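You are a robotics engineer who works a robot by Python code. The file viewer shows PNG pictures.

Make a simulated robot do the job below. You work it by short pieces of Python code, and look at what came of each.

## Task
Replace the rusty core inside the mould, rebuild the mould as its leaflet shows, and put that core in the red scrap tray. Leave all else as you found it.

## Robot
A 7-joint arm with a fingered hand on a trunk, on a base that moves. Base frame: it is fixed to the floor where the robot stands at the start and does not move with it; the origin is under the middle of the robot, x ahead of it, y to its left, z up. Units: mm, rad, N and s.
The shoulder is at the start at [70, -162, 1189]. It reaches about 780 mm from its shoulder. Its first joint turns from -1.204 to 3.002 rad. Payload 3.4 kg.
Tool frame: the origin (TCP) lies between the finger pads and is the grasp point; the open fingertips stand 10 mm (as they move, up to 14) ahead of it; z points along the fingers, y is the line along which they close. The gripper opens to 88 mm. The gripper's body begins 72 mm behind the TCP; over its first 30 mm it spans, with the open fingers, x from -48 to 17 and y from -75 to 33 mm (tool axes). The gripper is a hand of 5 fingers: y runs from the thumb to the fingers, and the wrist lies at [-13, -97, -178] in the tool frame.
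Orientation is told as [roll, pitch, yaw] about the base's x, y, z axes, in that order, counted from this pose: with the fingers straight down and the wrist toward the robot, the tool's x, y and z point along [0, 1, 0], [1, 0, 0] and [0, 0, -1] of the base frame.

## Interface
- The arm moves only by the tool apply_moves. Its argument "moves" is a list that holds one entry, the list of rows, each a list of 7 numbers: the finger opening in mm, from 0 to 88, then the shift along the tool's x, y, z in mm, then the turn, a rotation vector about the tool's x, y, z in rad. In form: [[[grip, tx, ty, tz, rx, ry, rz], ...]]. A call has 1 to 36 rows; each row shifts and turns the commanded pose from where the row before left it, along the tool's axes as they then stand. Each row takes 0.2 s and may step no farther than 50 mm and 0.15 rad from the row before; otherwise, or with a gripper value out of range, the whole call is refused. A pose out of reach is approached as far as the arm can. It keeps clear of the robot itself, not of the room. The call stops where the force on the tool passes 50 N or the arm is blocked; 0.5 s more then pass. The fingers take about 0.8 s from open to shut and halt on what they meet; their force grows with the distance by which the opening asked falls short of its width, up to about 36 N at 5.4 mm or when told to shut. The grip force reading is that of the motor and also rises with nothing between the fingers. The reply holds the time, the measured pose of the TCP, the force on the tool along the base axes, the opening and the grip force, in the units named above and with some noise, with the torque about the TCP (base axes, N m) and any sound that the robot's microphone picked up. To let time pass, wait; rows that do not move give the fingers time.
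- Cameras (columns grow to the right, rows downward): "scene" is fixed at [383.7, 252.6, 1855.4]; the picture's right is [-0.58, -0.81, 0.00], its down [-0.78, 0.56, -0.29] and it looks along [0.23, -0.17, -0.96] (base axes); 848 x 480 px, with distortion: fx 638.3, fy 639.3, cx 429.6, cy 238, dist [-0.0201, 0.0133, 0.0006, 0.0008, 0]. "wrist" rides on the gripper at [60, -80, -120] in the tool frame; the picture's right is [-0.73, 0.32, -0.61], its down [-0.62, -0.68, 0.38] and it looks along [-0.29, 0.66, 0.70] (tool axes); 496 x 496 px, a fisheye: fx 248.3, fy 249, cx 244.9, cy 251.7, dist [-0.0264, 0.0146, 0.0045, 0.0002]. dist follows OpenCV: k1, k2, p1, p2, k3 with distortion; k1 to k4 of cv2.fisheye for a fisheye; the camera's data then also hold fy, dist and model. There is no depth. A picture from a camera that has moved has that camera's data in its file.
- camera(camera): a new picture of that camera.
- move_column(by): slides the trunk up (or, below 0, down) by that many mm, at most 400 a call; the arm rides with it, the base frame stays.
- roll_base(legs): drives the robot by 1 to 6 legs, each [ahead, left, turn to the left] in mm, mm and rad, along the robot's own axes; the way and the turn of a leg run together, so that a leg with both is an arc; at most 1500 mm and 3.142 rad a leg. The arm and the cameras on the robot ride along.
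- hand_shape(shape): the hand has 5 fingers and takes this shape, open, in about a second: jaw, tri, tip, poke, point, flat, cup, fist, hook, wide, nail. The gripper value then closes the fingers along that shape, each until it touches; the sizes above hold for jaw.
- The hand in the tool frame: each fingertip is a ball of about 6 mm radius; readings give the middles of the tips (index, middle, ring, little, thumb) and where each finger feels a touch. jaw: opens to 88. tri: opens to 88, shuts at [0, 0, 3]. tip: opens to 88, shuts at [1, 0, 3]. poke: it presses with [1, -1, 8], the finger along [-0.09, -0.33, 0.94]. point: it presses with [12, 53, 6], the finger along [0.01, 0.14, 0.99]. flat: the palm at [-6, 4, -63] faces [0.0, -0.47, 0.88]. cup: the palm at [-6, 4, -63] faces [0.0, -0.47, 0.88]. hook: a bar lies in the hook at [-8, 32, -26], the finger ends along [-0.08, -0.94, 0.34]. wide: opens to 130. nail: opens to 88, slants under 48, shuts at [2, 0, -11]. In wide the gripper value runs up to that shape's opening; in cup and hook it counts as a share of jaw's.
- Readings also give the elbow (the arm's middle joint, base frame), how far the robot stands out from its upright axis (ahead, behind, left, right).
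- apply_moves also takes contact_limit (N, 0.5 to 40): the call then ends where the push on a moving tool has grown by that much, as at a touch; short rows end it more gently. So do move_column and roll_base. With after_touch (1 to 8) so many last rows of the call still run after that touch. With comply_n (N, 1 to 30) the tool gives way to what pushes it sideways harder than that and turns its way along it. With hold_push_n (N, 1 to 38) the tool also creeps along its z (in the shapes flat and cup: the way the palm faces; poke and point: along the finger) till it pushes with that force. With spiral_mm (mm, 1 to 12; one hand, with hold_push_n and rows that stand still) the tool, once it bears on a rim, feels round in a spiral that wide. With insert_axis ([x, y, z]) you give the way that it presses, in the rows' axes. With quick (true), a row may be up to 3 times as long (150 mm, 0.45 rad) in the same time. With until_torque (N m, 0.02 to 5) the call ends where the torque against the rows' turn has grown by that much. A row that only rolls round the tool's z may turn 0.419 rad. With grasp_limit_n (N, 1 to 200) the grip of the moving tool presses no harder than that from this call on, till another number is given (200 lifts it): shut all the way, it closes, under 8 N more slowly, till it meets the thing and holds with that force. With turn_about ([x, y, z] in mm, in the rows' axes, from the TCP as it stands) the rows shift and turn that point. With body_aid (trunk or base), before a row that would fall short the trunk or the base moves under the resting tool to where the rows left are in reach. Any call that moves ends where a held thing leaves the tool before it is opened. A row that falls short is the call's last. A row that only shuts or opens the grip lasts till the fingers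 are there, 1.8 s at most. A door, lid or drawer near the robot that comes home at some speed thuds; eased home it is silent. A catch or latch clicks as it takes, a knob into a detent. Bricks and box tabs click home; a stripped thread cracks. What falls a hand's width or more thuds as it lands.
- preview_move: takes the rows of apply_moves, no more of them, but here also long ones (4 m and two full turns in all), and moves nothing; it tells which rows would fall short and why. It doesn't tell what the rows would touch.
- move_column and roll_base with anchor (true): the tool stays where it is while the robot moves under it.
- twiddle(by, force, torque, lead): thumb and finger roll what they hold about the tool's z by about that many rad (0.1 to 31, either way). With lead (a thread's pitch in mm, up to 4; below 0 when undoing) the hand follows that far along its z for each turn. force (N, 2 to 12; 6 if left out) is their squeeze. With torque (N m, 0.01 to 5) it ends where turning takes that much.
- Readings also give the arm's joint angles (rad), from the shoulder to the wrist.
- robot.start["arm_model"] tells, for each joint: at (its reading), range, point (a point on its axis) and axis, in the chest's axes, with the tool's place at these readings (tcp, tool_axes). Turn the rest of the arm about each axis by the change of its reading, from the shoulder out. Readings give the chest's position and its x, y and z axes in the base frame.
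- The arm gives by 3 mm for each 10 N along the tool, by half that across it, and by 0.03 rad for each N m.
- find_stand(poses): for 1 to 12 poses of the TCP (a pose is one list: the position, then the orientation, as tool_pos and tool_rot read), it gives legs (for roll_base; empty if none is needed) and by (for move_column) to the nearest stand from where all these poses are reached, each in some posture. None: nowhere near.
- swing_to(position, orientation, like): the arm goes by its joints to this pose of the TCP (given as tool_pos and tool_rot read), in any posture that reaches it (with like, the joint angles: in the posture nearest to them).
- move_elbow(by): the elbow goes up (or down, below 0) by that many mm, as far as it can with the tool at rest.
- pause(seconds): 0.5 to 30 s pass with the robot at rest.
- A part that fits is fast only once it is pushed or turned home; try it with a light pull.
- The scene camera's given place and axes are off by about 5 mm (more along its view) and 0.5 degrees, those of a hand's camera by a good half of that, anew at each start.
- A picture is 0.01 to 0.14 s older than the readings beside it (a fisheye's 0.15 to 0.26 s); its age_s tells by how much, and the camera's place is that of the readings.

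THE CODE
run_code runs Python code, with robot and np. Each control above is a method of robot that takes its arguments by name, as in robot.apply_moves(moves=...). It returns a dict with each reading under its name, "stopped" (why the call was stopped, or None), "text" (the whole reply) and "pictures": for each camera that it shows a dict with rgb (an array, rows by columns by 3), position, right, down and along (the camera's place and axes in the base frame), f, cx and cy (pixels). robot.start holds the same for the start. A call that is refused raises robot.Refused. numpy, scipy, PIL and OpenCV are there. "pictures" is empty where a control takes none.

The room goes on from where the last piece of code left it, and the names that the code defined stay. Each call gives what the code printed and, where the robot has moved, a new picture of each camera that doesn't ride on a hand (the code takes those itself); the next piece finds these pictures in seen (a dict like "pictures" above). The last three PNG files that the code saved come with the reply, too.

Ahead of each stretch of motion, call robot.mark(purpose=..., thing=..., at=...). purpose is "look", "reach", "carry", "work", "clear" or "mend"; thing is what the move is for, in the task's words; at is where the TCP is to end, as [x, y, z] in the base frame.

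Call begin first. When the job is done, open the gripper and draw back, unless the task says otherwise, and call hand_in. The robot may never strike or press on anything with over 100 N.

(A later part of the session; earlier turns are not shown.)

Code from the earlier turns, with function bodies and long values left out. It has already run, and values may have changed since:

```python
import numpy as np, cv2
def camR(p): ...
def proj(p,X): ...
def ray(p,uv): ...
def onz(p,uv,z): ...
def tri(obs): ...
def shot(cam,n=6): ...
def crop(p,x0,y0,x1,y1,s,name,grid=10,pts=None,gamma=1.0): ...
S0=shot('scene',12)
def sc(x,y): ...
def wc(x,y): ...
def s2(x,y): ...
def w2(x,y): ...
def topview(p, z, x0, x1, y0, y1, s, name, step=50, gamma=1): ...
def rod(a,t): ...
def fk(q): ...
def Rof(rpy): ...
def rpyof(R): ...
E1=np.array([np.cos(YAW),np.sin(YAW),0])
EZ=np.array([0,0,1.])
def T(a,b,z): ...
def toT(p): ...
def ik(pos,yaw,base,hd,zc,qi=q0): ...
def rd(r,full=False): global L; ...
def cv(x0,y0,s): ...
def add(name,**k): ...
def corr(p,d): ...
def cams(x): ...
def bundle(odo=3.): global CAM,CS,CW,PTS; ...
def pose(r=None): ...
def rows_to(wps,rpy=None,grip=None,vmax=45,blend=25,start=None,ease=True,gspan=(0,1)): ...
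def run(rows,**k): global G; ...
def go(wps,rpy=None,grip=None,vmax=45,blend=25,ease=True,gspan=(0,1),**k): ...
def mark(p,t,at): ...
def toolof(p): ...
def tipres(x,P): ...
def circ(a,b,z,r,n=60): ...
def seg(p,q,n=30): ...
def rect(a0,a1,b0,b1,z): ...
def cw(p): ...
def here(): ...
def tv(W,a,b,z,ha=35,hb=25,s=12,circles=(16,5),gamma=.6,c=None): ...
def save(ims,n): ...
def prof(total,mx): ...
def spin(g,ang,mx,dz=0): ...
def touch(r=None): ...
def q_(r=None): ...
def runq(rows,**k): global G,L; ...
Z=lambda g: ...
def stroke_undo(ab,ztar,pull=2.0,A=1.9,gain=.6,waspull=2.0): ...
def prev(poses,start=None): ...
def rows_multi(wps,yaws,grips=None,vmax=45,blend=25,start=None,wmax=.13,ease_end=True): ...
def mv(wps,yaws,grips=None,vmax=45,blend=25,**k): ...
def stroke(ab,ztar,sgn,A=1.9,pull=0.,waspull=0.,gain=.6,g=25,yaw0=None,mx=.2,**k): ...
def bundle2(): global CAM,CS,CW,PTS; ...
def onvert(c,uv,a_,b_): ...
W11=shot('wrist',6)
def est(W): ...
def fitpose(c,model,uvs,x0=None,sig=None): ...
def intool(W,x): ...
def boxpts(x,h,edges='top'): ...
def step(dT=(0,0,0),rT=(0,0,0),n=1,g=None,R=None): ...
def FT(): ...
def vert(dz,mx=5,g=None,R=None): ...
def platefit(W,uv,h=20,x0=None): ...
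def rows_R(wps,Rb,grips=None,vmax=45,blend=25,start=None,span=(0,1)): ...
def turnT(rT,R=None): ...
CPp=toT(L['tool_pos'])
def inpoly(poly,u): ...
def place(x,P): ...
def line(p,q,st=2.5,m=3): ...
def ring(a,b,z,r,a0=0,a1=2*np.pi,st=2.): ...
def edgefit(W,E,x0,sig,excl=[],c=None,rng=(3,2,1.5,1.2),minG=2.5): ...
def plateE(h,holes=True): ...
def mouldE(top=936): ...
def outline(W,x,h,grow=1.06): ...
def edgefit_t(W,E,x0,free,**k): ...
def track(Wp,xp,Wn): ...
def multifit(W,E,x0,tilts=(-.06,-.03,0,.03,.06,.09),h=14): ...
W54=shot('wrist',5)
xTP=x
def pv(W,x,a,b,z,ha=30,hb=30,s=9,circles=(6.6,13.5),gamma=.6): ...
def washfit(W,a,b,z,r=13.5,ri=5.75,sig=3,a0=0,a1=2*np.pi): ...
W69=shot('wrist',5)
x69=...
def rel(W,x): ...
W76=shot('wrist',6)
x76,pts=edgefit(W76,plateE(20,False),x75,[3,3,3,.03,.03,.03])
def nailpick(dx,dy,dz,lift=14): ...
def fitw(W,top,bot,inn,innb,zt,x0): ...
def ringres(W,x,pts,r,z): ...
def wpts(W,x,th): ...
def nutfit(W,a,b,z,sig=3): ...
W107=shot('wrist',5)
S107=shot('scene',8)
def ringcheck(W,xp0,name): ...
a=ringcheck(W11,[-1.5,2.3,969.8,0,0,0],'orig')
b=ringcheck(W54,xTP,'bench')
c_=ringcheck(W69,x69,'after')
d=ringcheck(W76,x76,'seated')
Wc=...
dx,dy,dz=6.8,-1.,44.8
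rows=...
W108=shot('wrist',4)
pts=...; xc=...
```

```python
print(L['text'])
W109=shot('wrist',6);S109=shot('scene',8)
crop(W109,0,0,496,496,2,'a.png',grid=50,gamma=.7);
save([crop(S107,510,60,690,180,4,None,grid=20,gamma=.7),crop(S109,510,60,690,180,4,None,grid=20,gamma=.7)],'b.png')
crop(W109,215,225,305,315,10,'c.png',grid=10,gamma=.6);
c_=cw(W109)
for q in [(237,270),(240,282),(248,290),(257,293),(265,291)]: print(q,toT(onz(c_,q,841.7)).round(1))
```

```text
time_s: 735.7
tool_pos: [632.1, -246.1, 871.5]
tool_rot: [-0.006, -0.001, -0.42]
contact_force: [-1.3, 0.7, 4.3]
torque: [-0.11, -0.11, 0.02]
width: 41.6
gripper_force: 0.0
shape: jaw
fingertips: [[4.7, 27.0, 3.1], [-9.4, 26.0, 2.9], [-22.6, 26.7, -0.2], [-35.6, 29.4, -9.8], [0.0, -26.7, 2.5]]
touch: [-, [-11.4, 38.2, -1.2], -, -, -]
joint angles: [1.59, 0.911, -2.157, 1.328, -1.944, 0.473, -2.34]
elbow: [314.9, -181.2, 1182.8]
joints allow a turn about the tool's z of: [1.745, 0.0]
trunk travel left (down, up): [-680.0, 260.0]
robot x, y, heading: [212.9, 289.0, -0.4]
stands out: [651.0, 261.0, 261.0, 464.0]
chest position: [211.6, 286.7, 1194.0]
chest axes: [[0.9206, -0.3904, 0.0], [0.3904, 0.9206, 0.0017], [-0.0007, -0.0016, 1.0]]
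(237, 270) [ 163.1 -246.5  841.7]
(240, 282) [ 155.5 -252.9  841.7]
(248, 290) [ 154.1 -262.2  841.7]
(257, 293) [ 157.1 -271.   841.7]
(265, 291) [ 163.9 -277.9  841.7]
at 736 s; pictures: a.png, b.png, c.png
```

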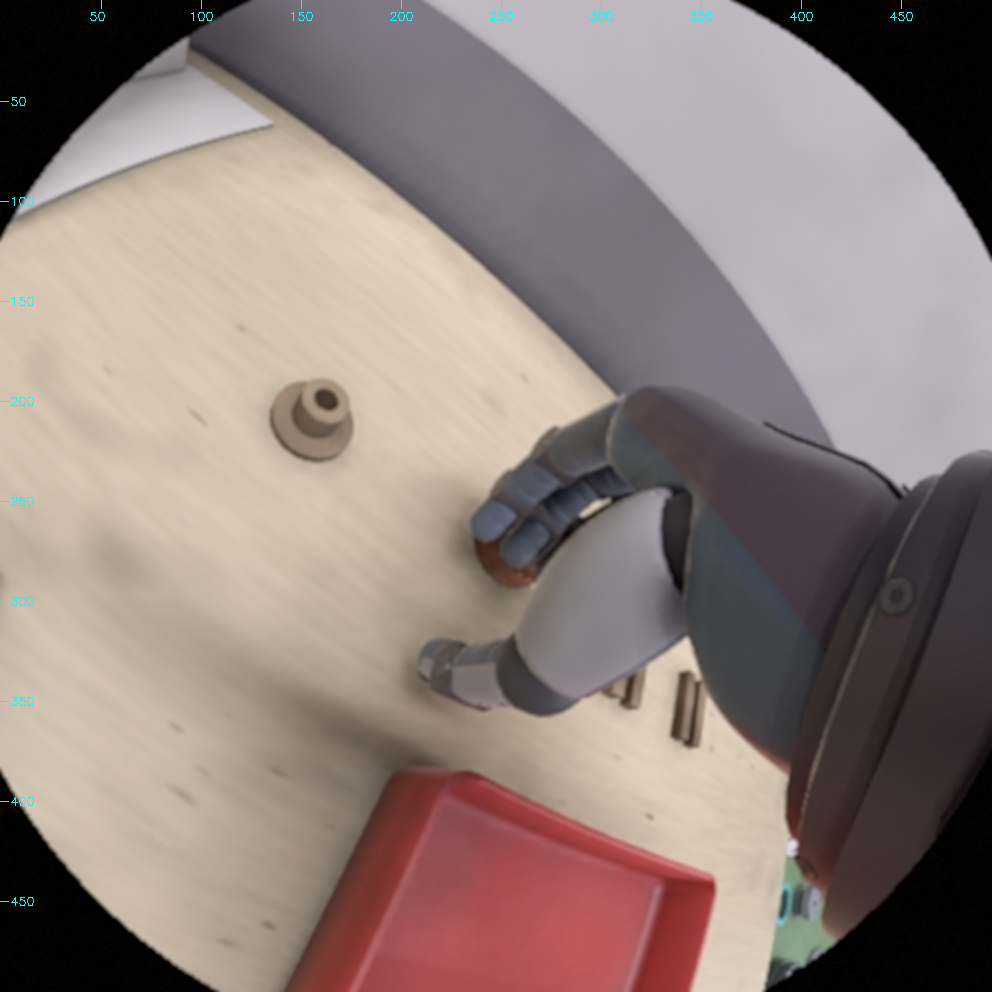

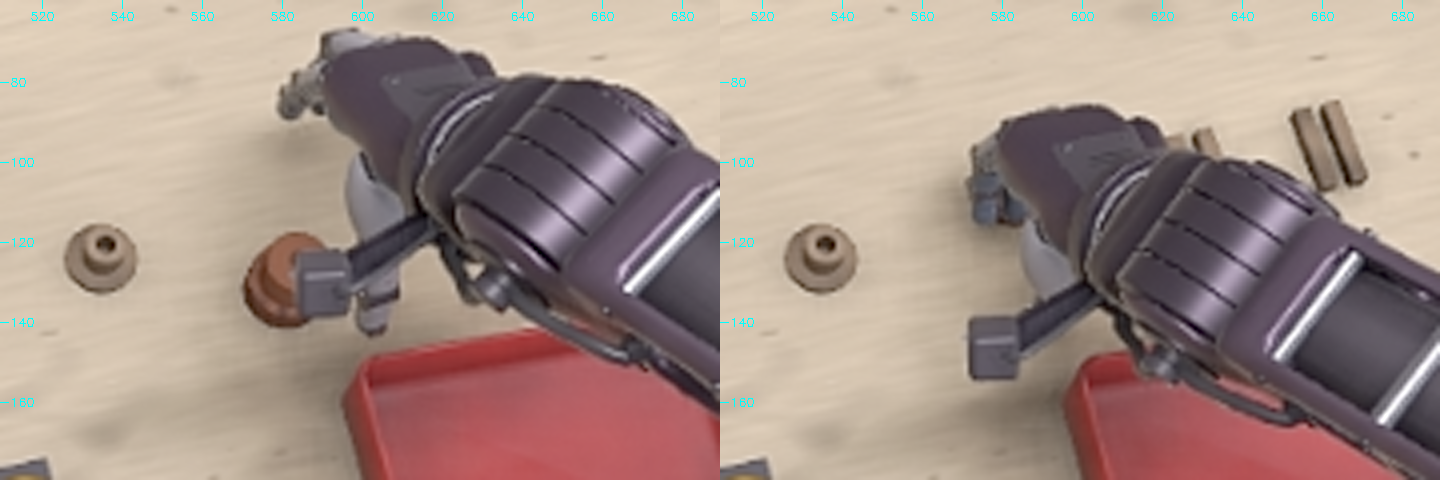

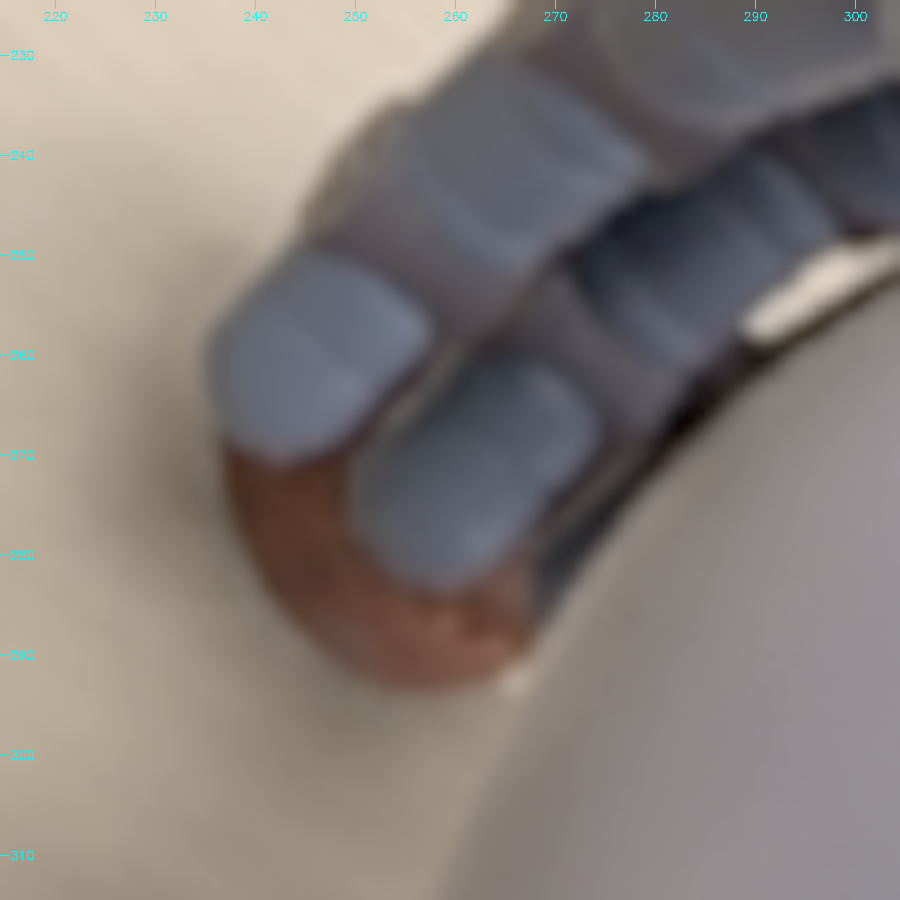

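```python
for yaw in (-.42,-.6,-.75):
    prev([(T(123.8,-239.4,900),-.42),(T(171,-261,900),yaw),(T(171,-261,868),yaw),(T(171,-261,925),yaw),(T(25,-328,925),yaw),(T(25,-328,872),yaw)])
```

```text
every row is in reach

every row is in reach

every row is in reach
at 736 s; pictures: scene
```

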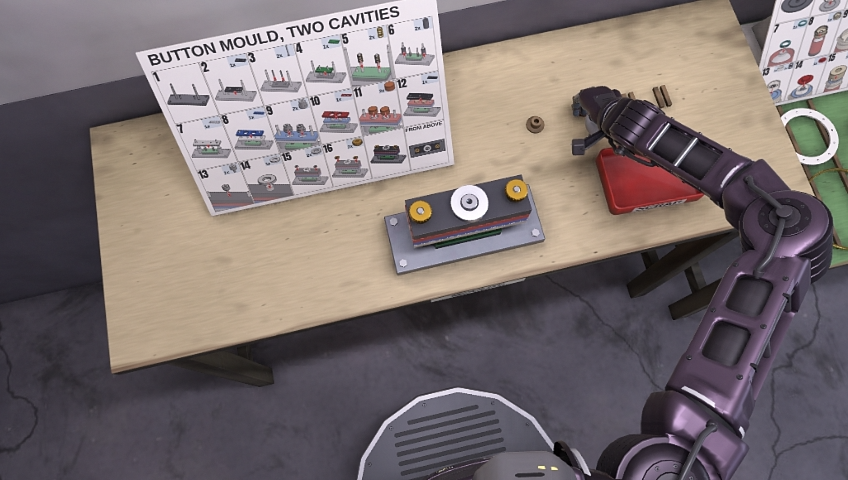

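```python
mark('mend','rusty core',T(171,-261,896))
p=pose()[0];Rb=Rof([0,0,-.6])
rows=rows_R([p+EZ*30-E1*2,T(171,-260.5,901),T(171,-260.5,895)],Rb,grips=[42,50,50],vmax=16,blend=[8,4],span=(.35,.95))+[Z(50)]*2
rd(runq(rows));FT()
W110=shot('wrist',5)
xc,pts=edgefit(W110,ring(0,0,0,13,st=1.2)+ring(0,0,0,4.2,st=1.2),[171,-261.5,874,0,0,0],[4,4,.01,1e-4,1e-4,1e-4],rng=(5,3,2,1.5,1.2));print(intool(W110,xc))
crop(W110,150,200,350,400,4,'a.png',grid=20,gamma=.7,pts=pts);
```

```text
t 738.0 [ 172.6 -262.5  892.7] [-0.002, 0.009, -0.604] F [-0.01, 0.01, -0.19] tq [0.0, 0.0, 0.01] w 48.4 gf 0.0 None None
t 738.0 T [ 172.6 -262.5  892.7] rot [-0.002, 0.009, -0.604] F [-0.1, -0.5, 0.2] tq [0.0, 0.0, 0.01] w 48.4 gf 0.0 stop None
    ['mean force: [-0.01, 0.01, -0.19]', "joints allow a turn about the tool's z of: [1.222, 0.0]"]
   F(e1,e2,z) [-0.   0.  -0.2] T [0.   0.   0.01]
fit [ 171.058 -259.25   874.       0.       0.       0.   ] sd [0.067 0.067 0.01  0.    0.    0.   ] n 61 rms 0.43
[ 1.56 -0.47 18.2 ]
at 738 s; pictures: scene, a.png
```

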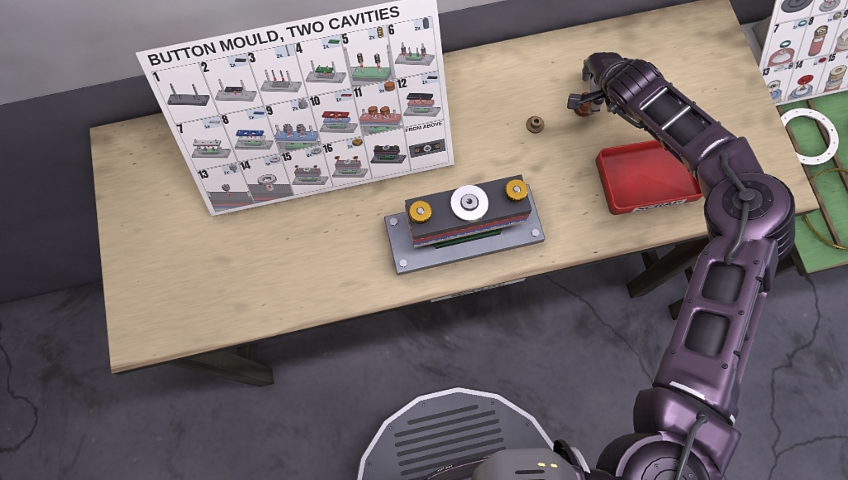

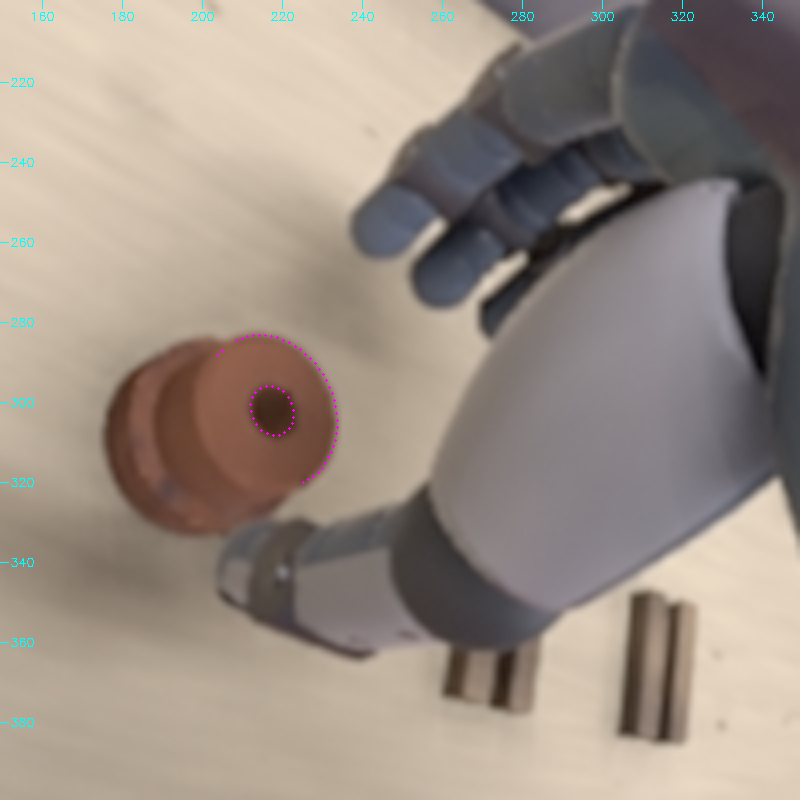

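```python
mark('reach','rusty core',T(171,-258.5,869))
dx,dy,dz=2.3,-.3,23.3
rows=[[48,dx*.5,dy*.5,dz*.18,0,0,0],[46,dx*.5,dy*.5,dz*.25,0,0,0],[44,0,0,dz*.25,0,0,0],[42,0,0,dz*.2,0,0,0],[40,0,0,dz*.12,0,0,0]]
rd(runq(rows,contact_limit=4));FT()
W111=shot('wrist',3)
xc,pts=edgefit(W111,ring(0,0,0,13,st=1.2)+ring(0,0,0,4.2,st=1.2),xc,[4,4,.01,1e-4,1e-4,1e-4],rng=(4,3,2,1.5,1.2));print(intool(W111,xc))
crop(W111,160,220,320,380,5,'a.png',grid=20,gamma=.7,pts=pts);
```

```text
t 739.4 [ 172.  -258.8  869.9] [-0.002, 0.009, -0.604] F [0.7, 0.0, 0.6] tq [0.03, 0.0, -0.01] w 39.9 gf 0.0 None None
t 739.4 T [ 172.  -258.8  869.9] rot [-0.002, 0.009, -0.604] F [0.7, 0.0, 0.6] tq [0.03, 0.0, -0.01] w 39.9 gf 0.0 stop None
    ["joints allow a turn about the tool's z of: [1.047, 0.0]"]
   F(e1,e2,z) [0.6 0.3 0.6] T [ 0.03  0.01 -0.01]
fit [ 171.417 -259.595  874.      -0.       0.      -0.   ] sd [0.063 0.084 0.01  0.    0.    0.   ] n 54 rms 0.56
[-0.5  -1.71 -2.57]
at 739 s; pictures: scene, a.png
```

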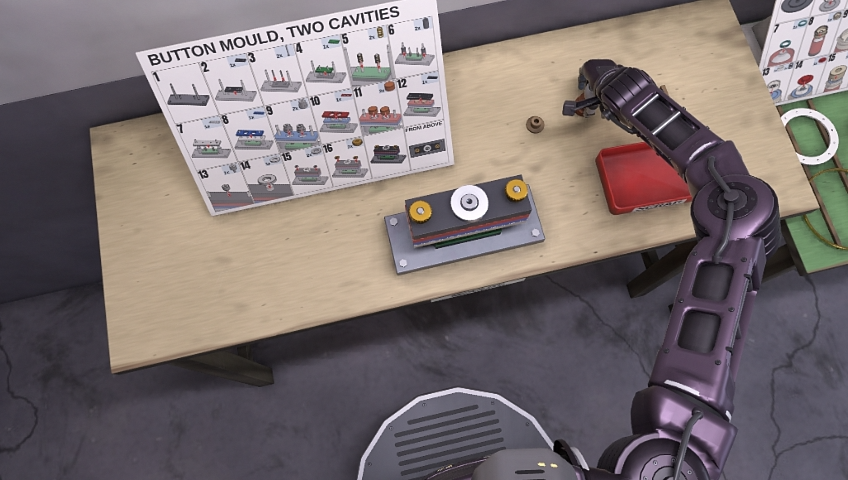

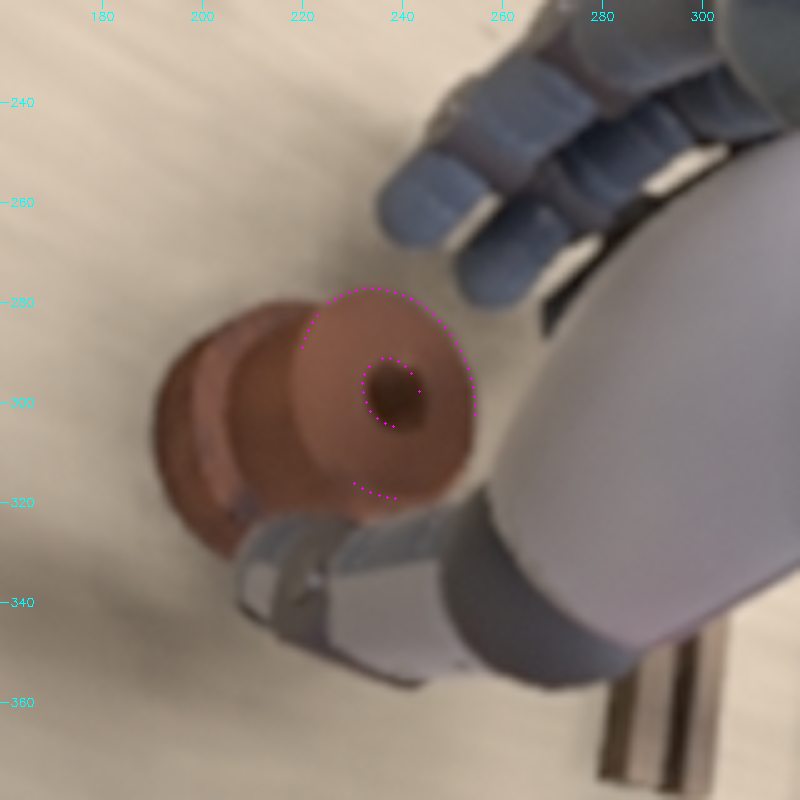

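```python
rd(runq([[36,0,-.8,1,0,0,0],Z(16),Z(16)],grasp_limit_n=12))
if L['gripper_force']>8 and L['width']>15:
    mark('carry','rusty core',T(24,-322,872))
    p=pose()[0];Rb=Rof([0,0,-.6])
    rows=rows_R([p+EZ*52,T(24,-322,921),T(24,-322,884)],Rb,vmax=32,blend=18)
    rd(runq(rows));FT()
    if not L['stopped']:
        rd(runq(vert(-16,3,g=16),contact_limit=3));FT()
W112=shot('wrist',4)
crop(W112,60,120,400,460,3,'a.png',grid=20,gamma=.7);
```

```text
t 740.9 [ 171.8 -258.8  870.6] [-0.002, 0.009, -0.604] F [0.5, 0.06, 0.25] tq [-0.02, -0.04, 0.0] w 23.1 gf 10.5 [[3.8, 15.3, 2.5], [-7.4, 15.8, 3.0], None, None, [-1.4, -10.4, 1.5]] None
t 740.9 T [ 171.8 -258.8  870.6] rot [-0.002, 0.009, -0.604] F [1.2, 0.0, 0.2] tq [-0.02, -0.04, 0.0] w 23.1 gf 10.5 stop None
    ['mean force: [0.5, 0.06, 0.25]', 'touch: [[3.8, 15.3, 2.5], [-7.4, 15.8, 3.0], -, -, [-1.4, -10.4, 1.5]]', "joints allow a turn about the tool's z of: [1.047, 0.0]"]
t 744.2 [  24.  -321.5  882.3] [-0.003, 0.003, -0.6] F [-0.6, 0.9, -2.0] tq [0.03, -0.03, 0.0] w 19.4 gf 12.1 [[2.9, 12.9, 3.8], [-8.1, 15.4, 3.3], None, None, [-1.1, -10.6, 1.8]] None
t 744.2 T [  24.  -321.5  882.3] rot [-0.003, 0.003, -0.6] F [-0.6, 0.9, -2.0] tq [0.03, -0.03, 0.0] w 19.4 gf 12.1 stop None
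    ['touch: [[2.9, 12.9, 3.8], [-8.1, 15.4, 3.3], -, -, [-1.1, -10.6, 1.8]]', "joints allow a turn about the tool's z of: [1.92, -0.175]"]
   F(e1,e2,z) [-0.9  0.6 -2. ] T [ 0.04 -0.02  0.  ]
t 745.9 [  24.5 -321.2  874. ] [-0.003, 0.003, -0.598] F [0.3, 0.3, 0.5] tq [0.02, 0.02, -0.03] w 19.4 gf 11.8 [[2.8, 12.4, 2.5], [-9.4, 15.2, 3.4], None, None, [-2.0, -11.0, 1.6]] stopped in row 6: the force on the tool changed by as much as was asked; the commanded pose now lies on the row's line, as far along as the tool got
t 745.9 T [  24.5 -321.2  874. ] rot [-0.003, 0.003, -0.598] F [0.3, 0.3, 0.5] tq [0.02, 0.02, -0.03] w 19.4 gf 11.8 stop stopped in row 6: the force on the tool changed by as much as was asked; the commanded pose now lies on the row's line, as far along as the tool got
    ['touch: [[2.8, 12.4, 2.5], [-9.4, 15.2, 3.4], -, -, [-2.0, -11.0, 1.6]]', "joints allow a turn about the tool's z of: [1.92, -0.175]", "stopped in row 6: the force on the tool changed by as much as was asked; the commanded pose now lies on the row's line, as far along as the tool got"]
   F(e1,e2,z) [0.2 0.4 0.5] T [ 0.01  0.03 -0.03]
at 746 s; pictures: scene, a.png
```

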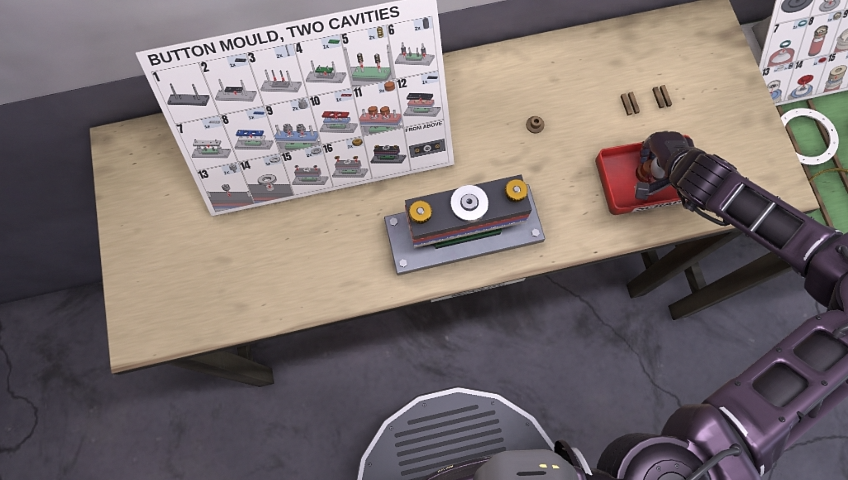

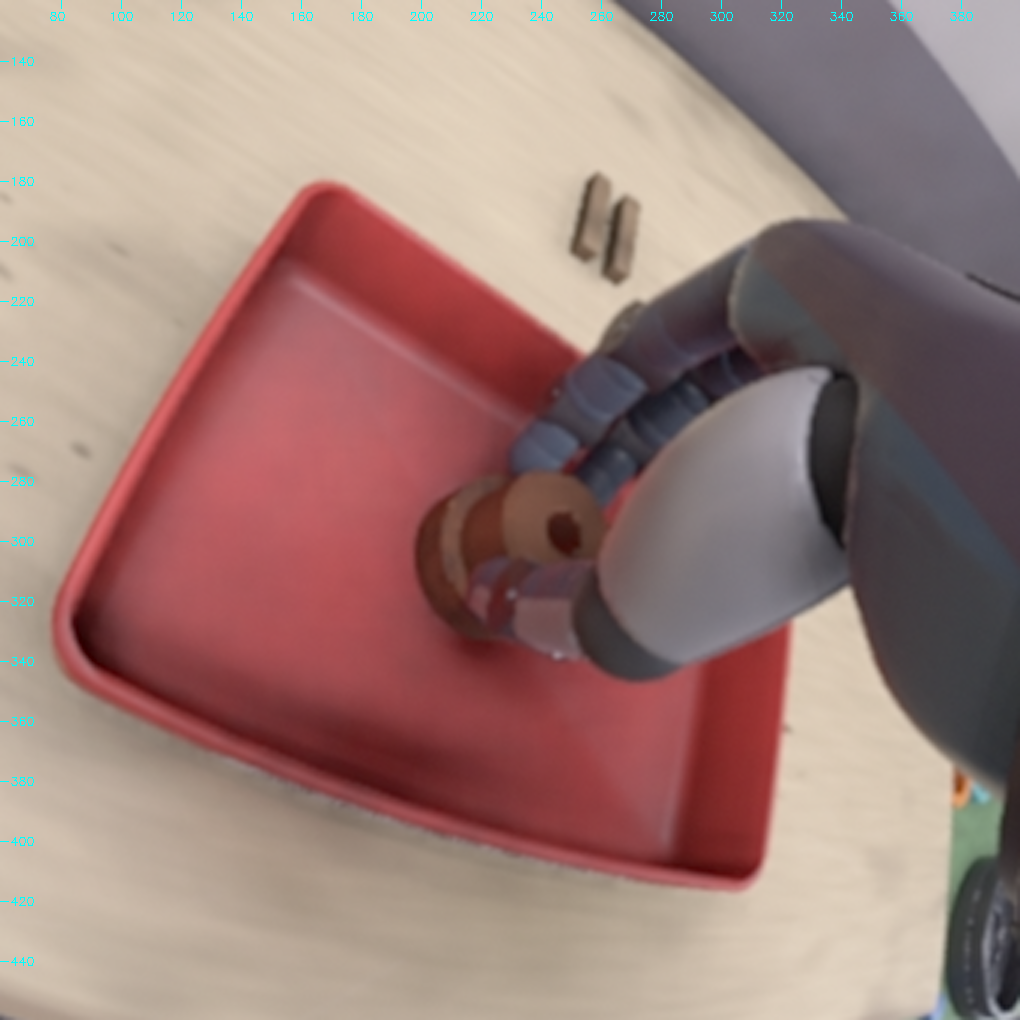

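```python
mark('clear','rusty core',T(-25,-325,1020))
prev([(T(24.5,-321,930),-.6),(T(-25,-325,1020),-.7)])
rd(runq([Z(30),Z(42)]))
p=pose()[0]
rd(runq(rows_R([p+EZ*60,T(-25,-325,1020)],Rof([0,0,-.7]),grips=[46,88],vmax=35,blend=20,span=(.4,1))+[Z(88)]));FT()
SF=shot('scene',8);WF=shot('wrist',5)
save(np.vstack([np.clip(S0['rgb'],0,255).astype(np.uint8),np.clip(SF['rgb'],0,255).astype(np.uint8)]),'a.png')
crop(WF,0,0,496,496,2,'b.png',grid=0,gamma=.8);
save([crop(S0,490,70,730,230,3,None,grid=20,gamma=.8),crop(SF,490,70,730,230,3,None,grid=20,gamma=.8)],'c.png')
```

```text
every row is in reach

t 747.5 [  24.2 -321.   873.5] [-0.003, 0.003, -0.6] F [0.02, -0.03, -0.16] tq [-0.02, -0.04, -0.01] w 41.1 gf 0.1 None None
t 747.5 T [  24.2 -321.   873.5] rot [-0.003, 0.003, -0.6] F [1.2, 0.3, -0.1] tq [-0.02, -0.04, -0.01] w 41.1 gf 0.1 stop None
    ['mean force: [0.02, -0.03, -0.16]', "joints allow a turn about the tool's z of: [1.92, -0.175]"]
t 749.4 [ -27.  -324.8 1019.2] [-0.002, -0.008, -0.696] F [-1.1, 0.0, 0.2] tq [0.0, 0.0, 0.02] w 86.7 gf 0.1 None None
t 749.4 T [ -27.  -324.8 1019.2] rot [-0.002, -0.008, -0.696] F [-1.1, 0.0, 0.2] tq [0.0, 0.0, 0.02] w 86.7 gf 0.1 stop None
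    ["joints allow a turn about the tool's z of: [0.698, -0.349]"]
   F(e1,e2,z) [-1.  -0.4  0.2] T [0.   0.   0.02]
at 749 s; pictures: scene, a.png, b.png, c.png
```

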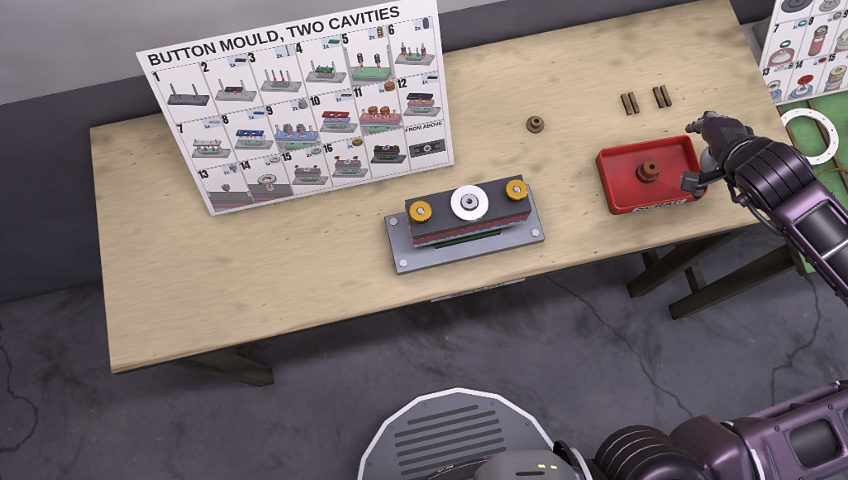

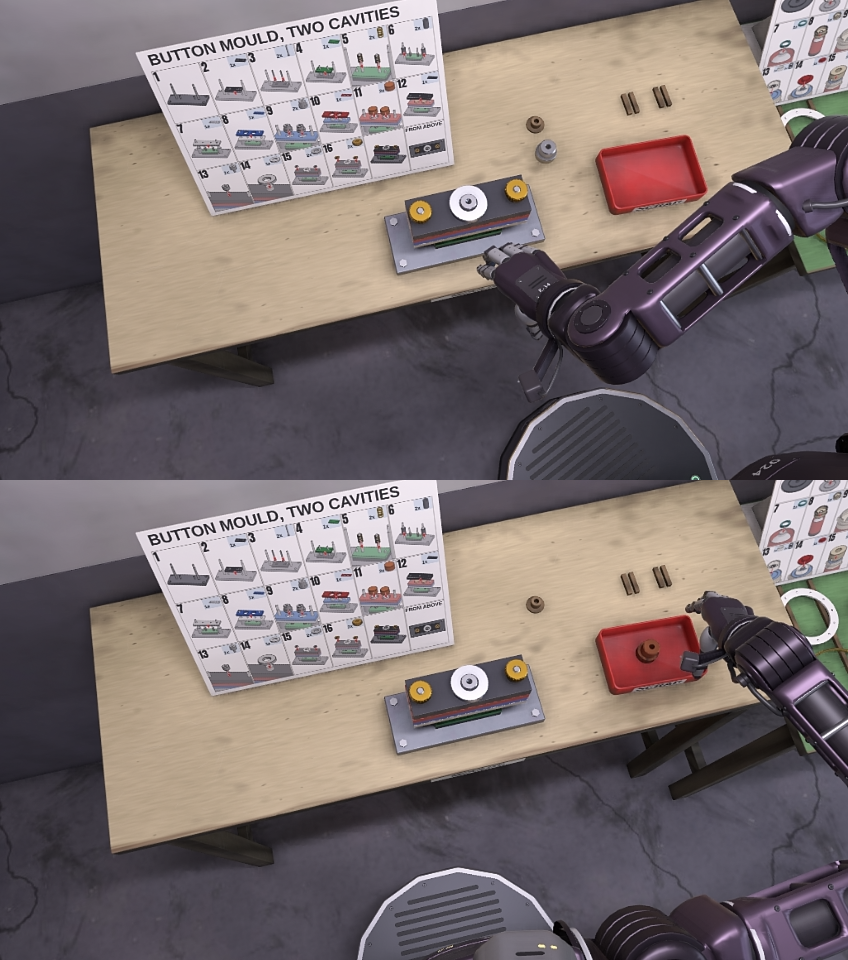

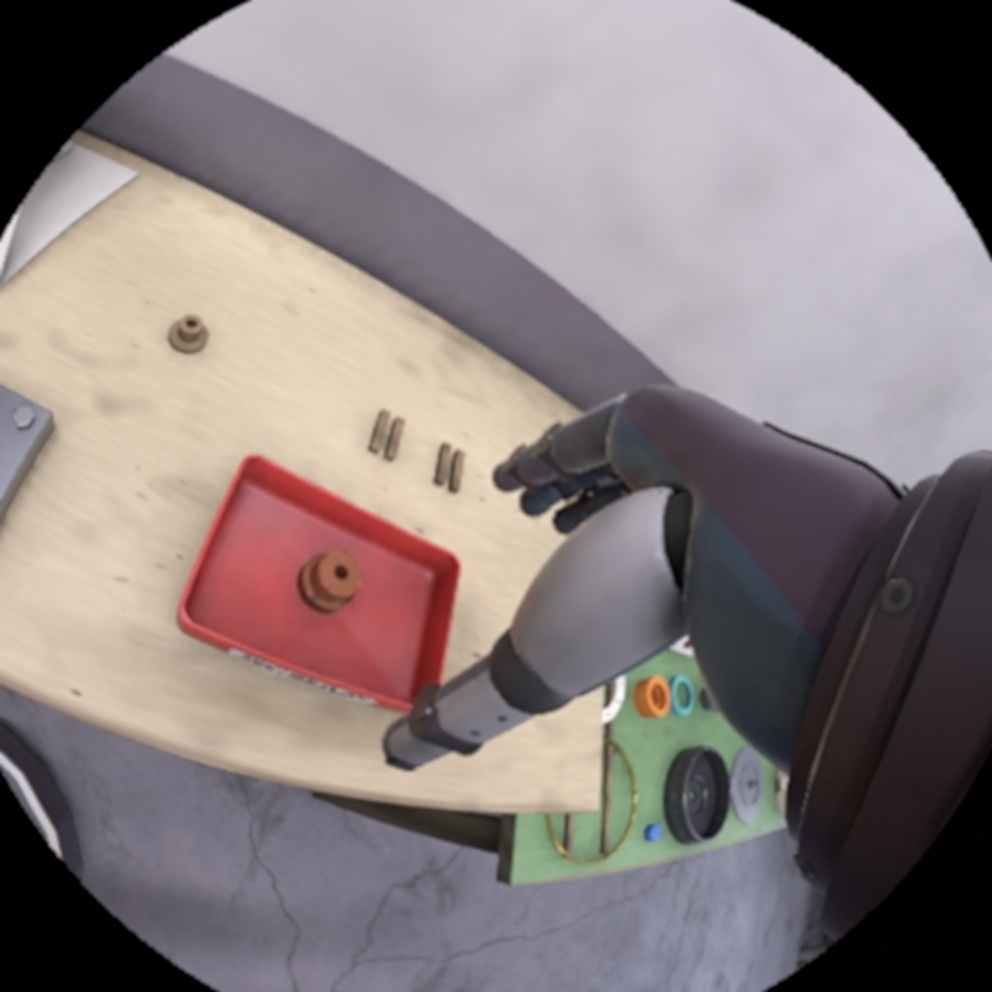

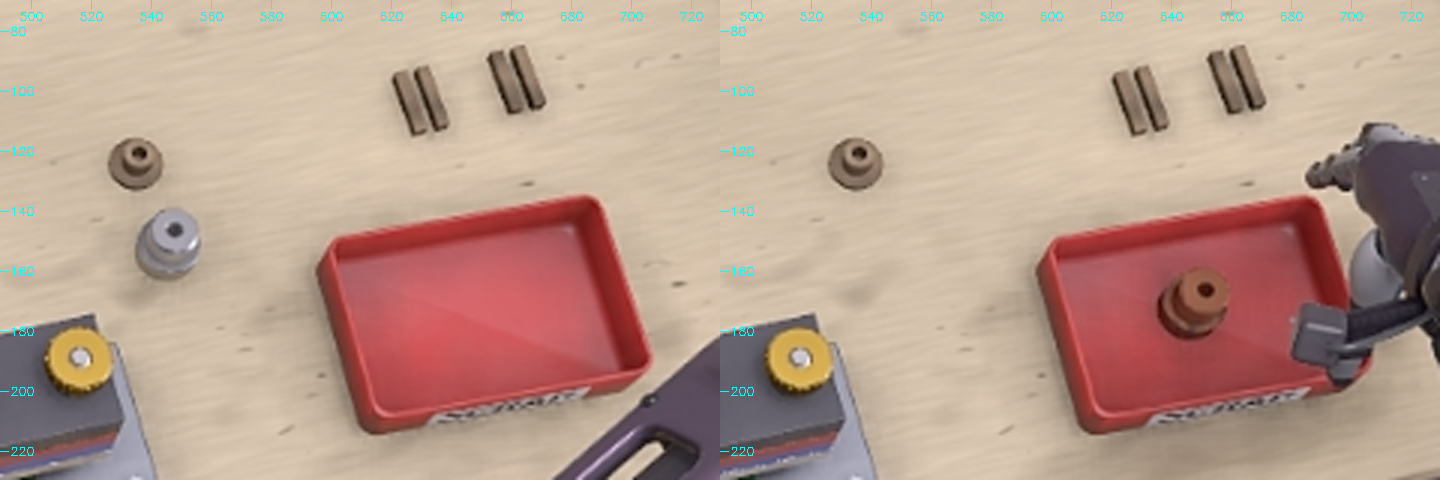

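Request:
hand_in()

```text
Handed in.
```

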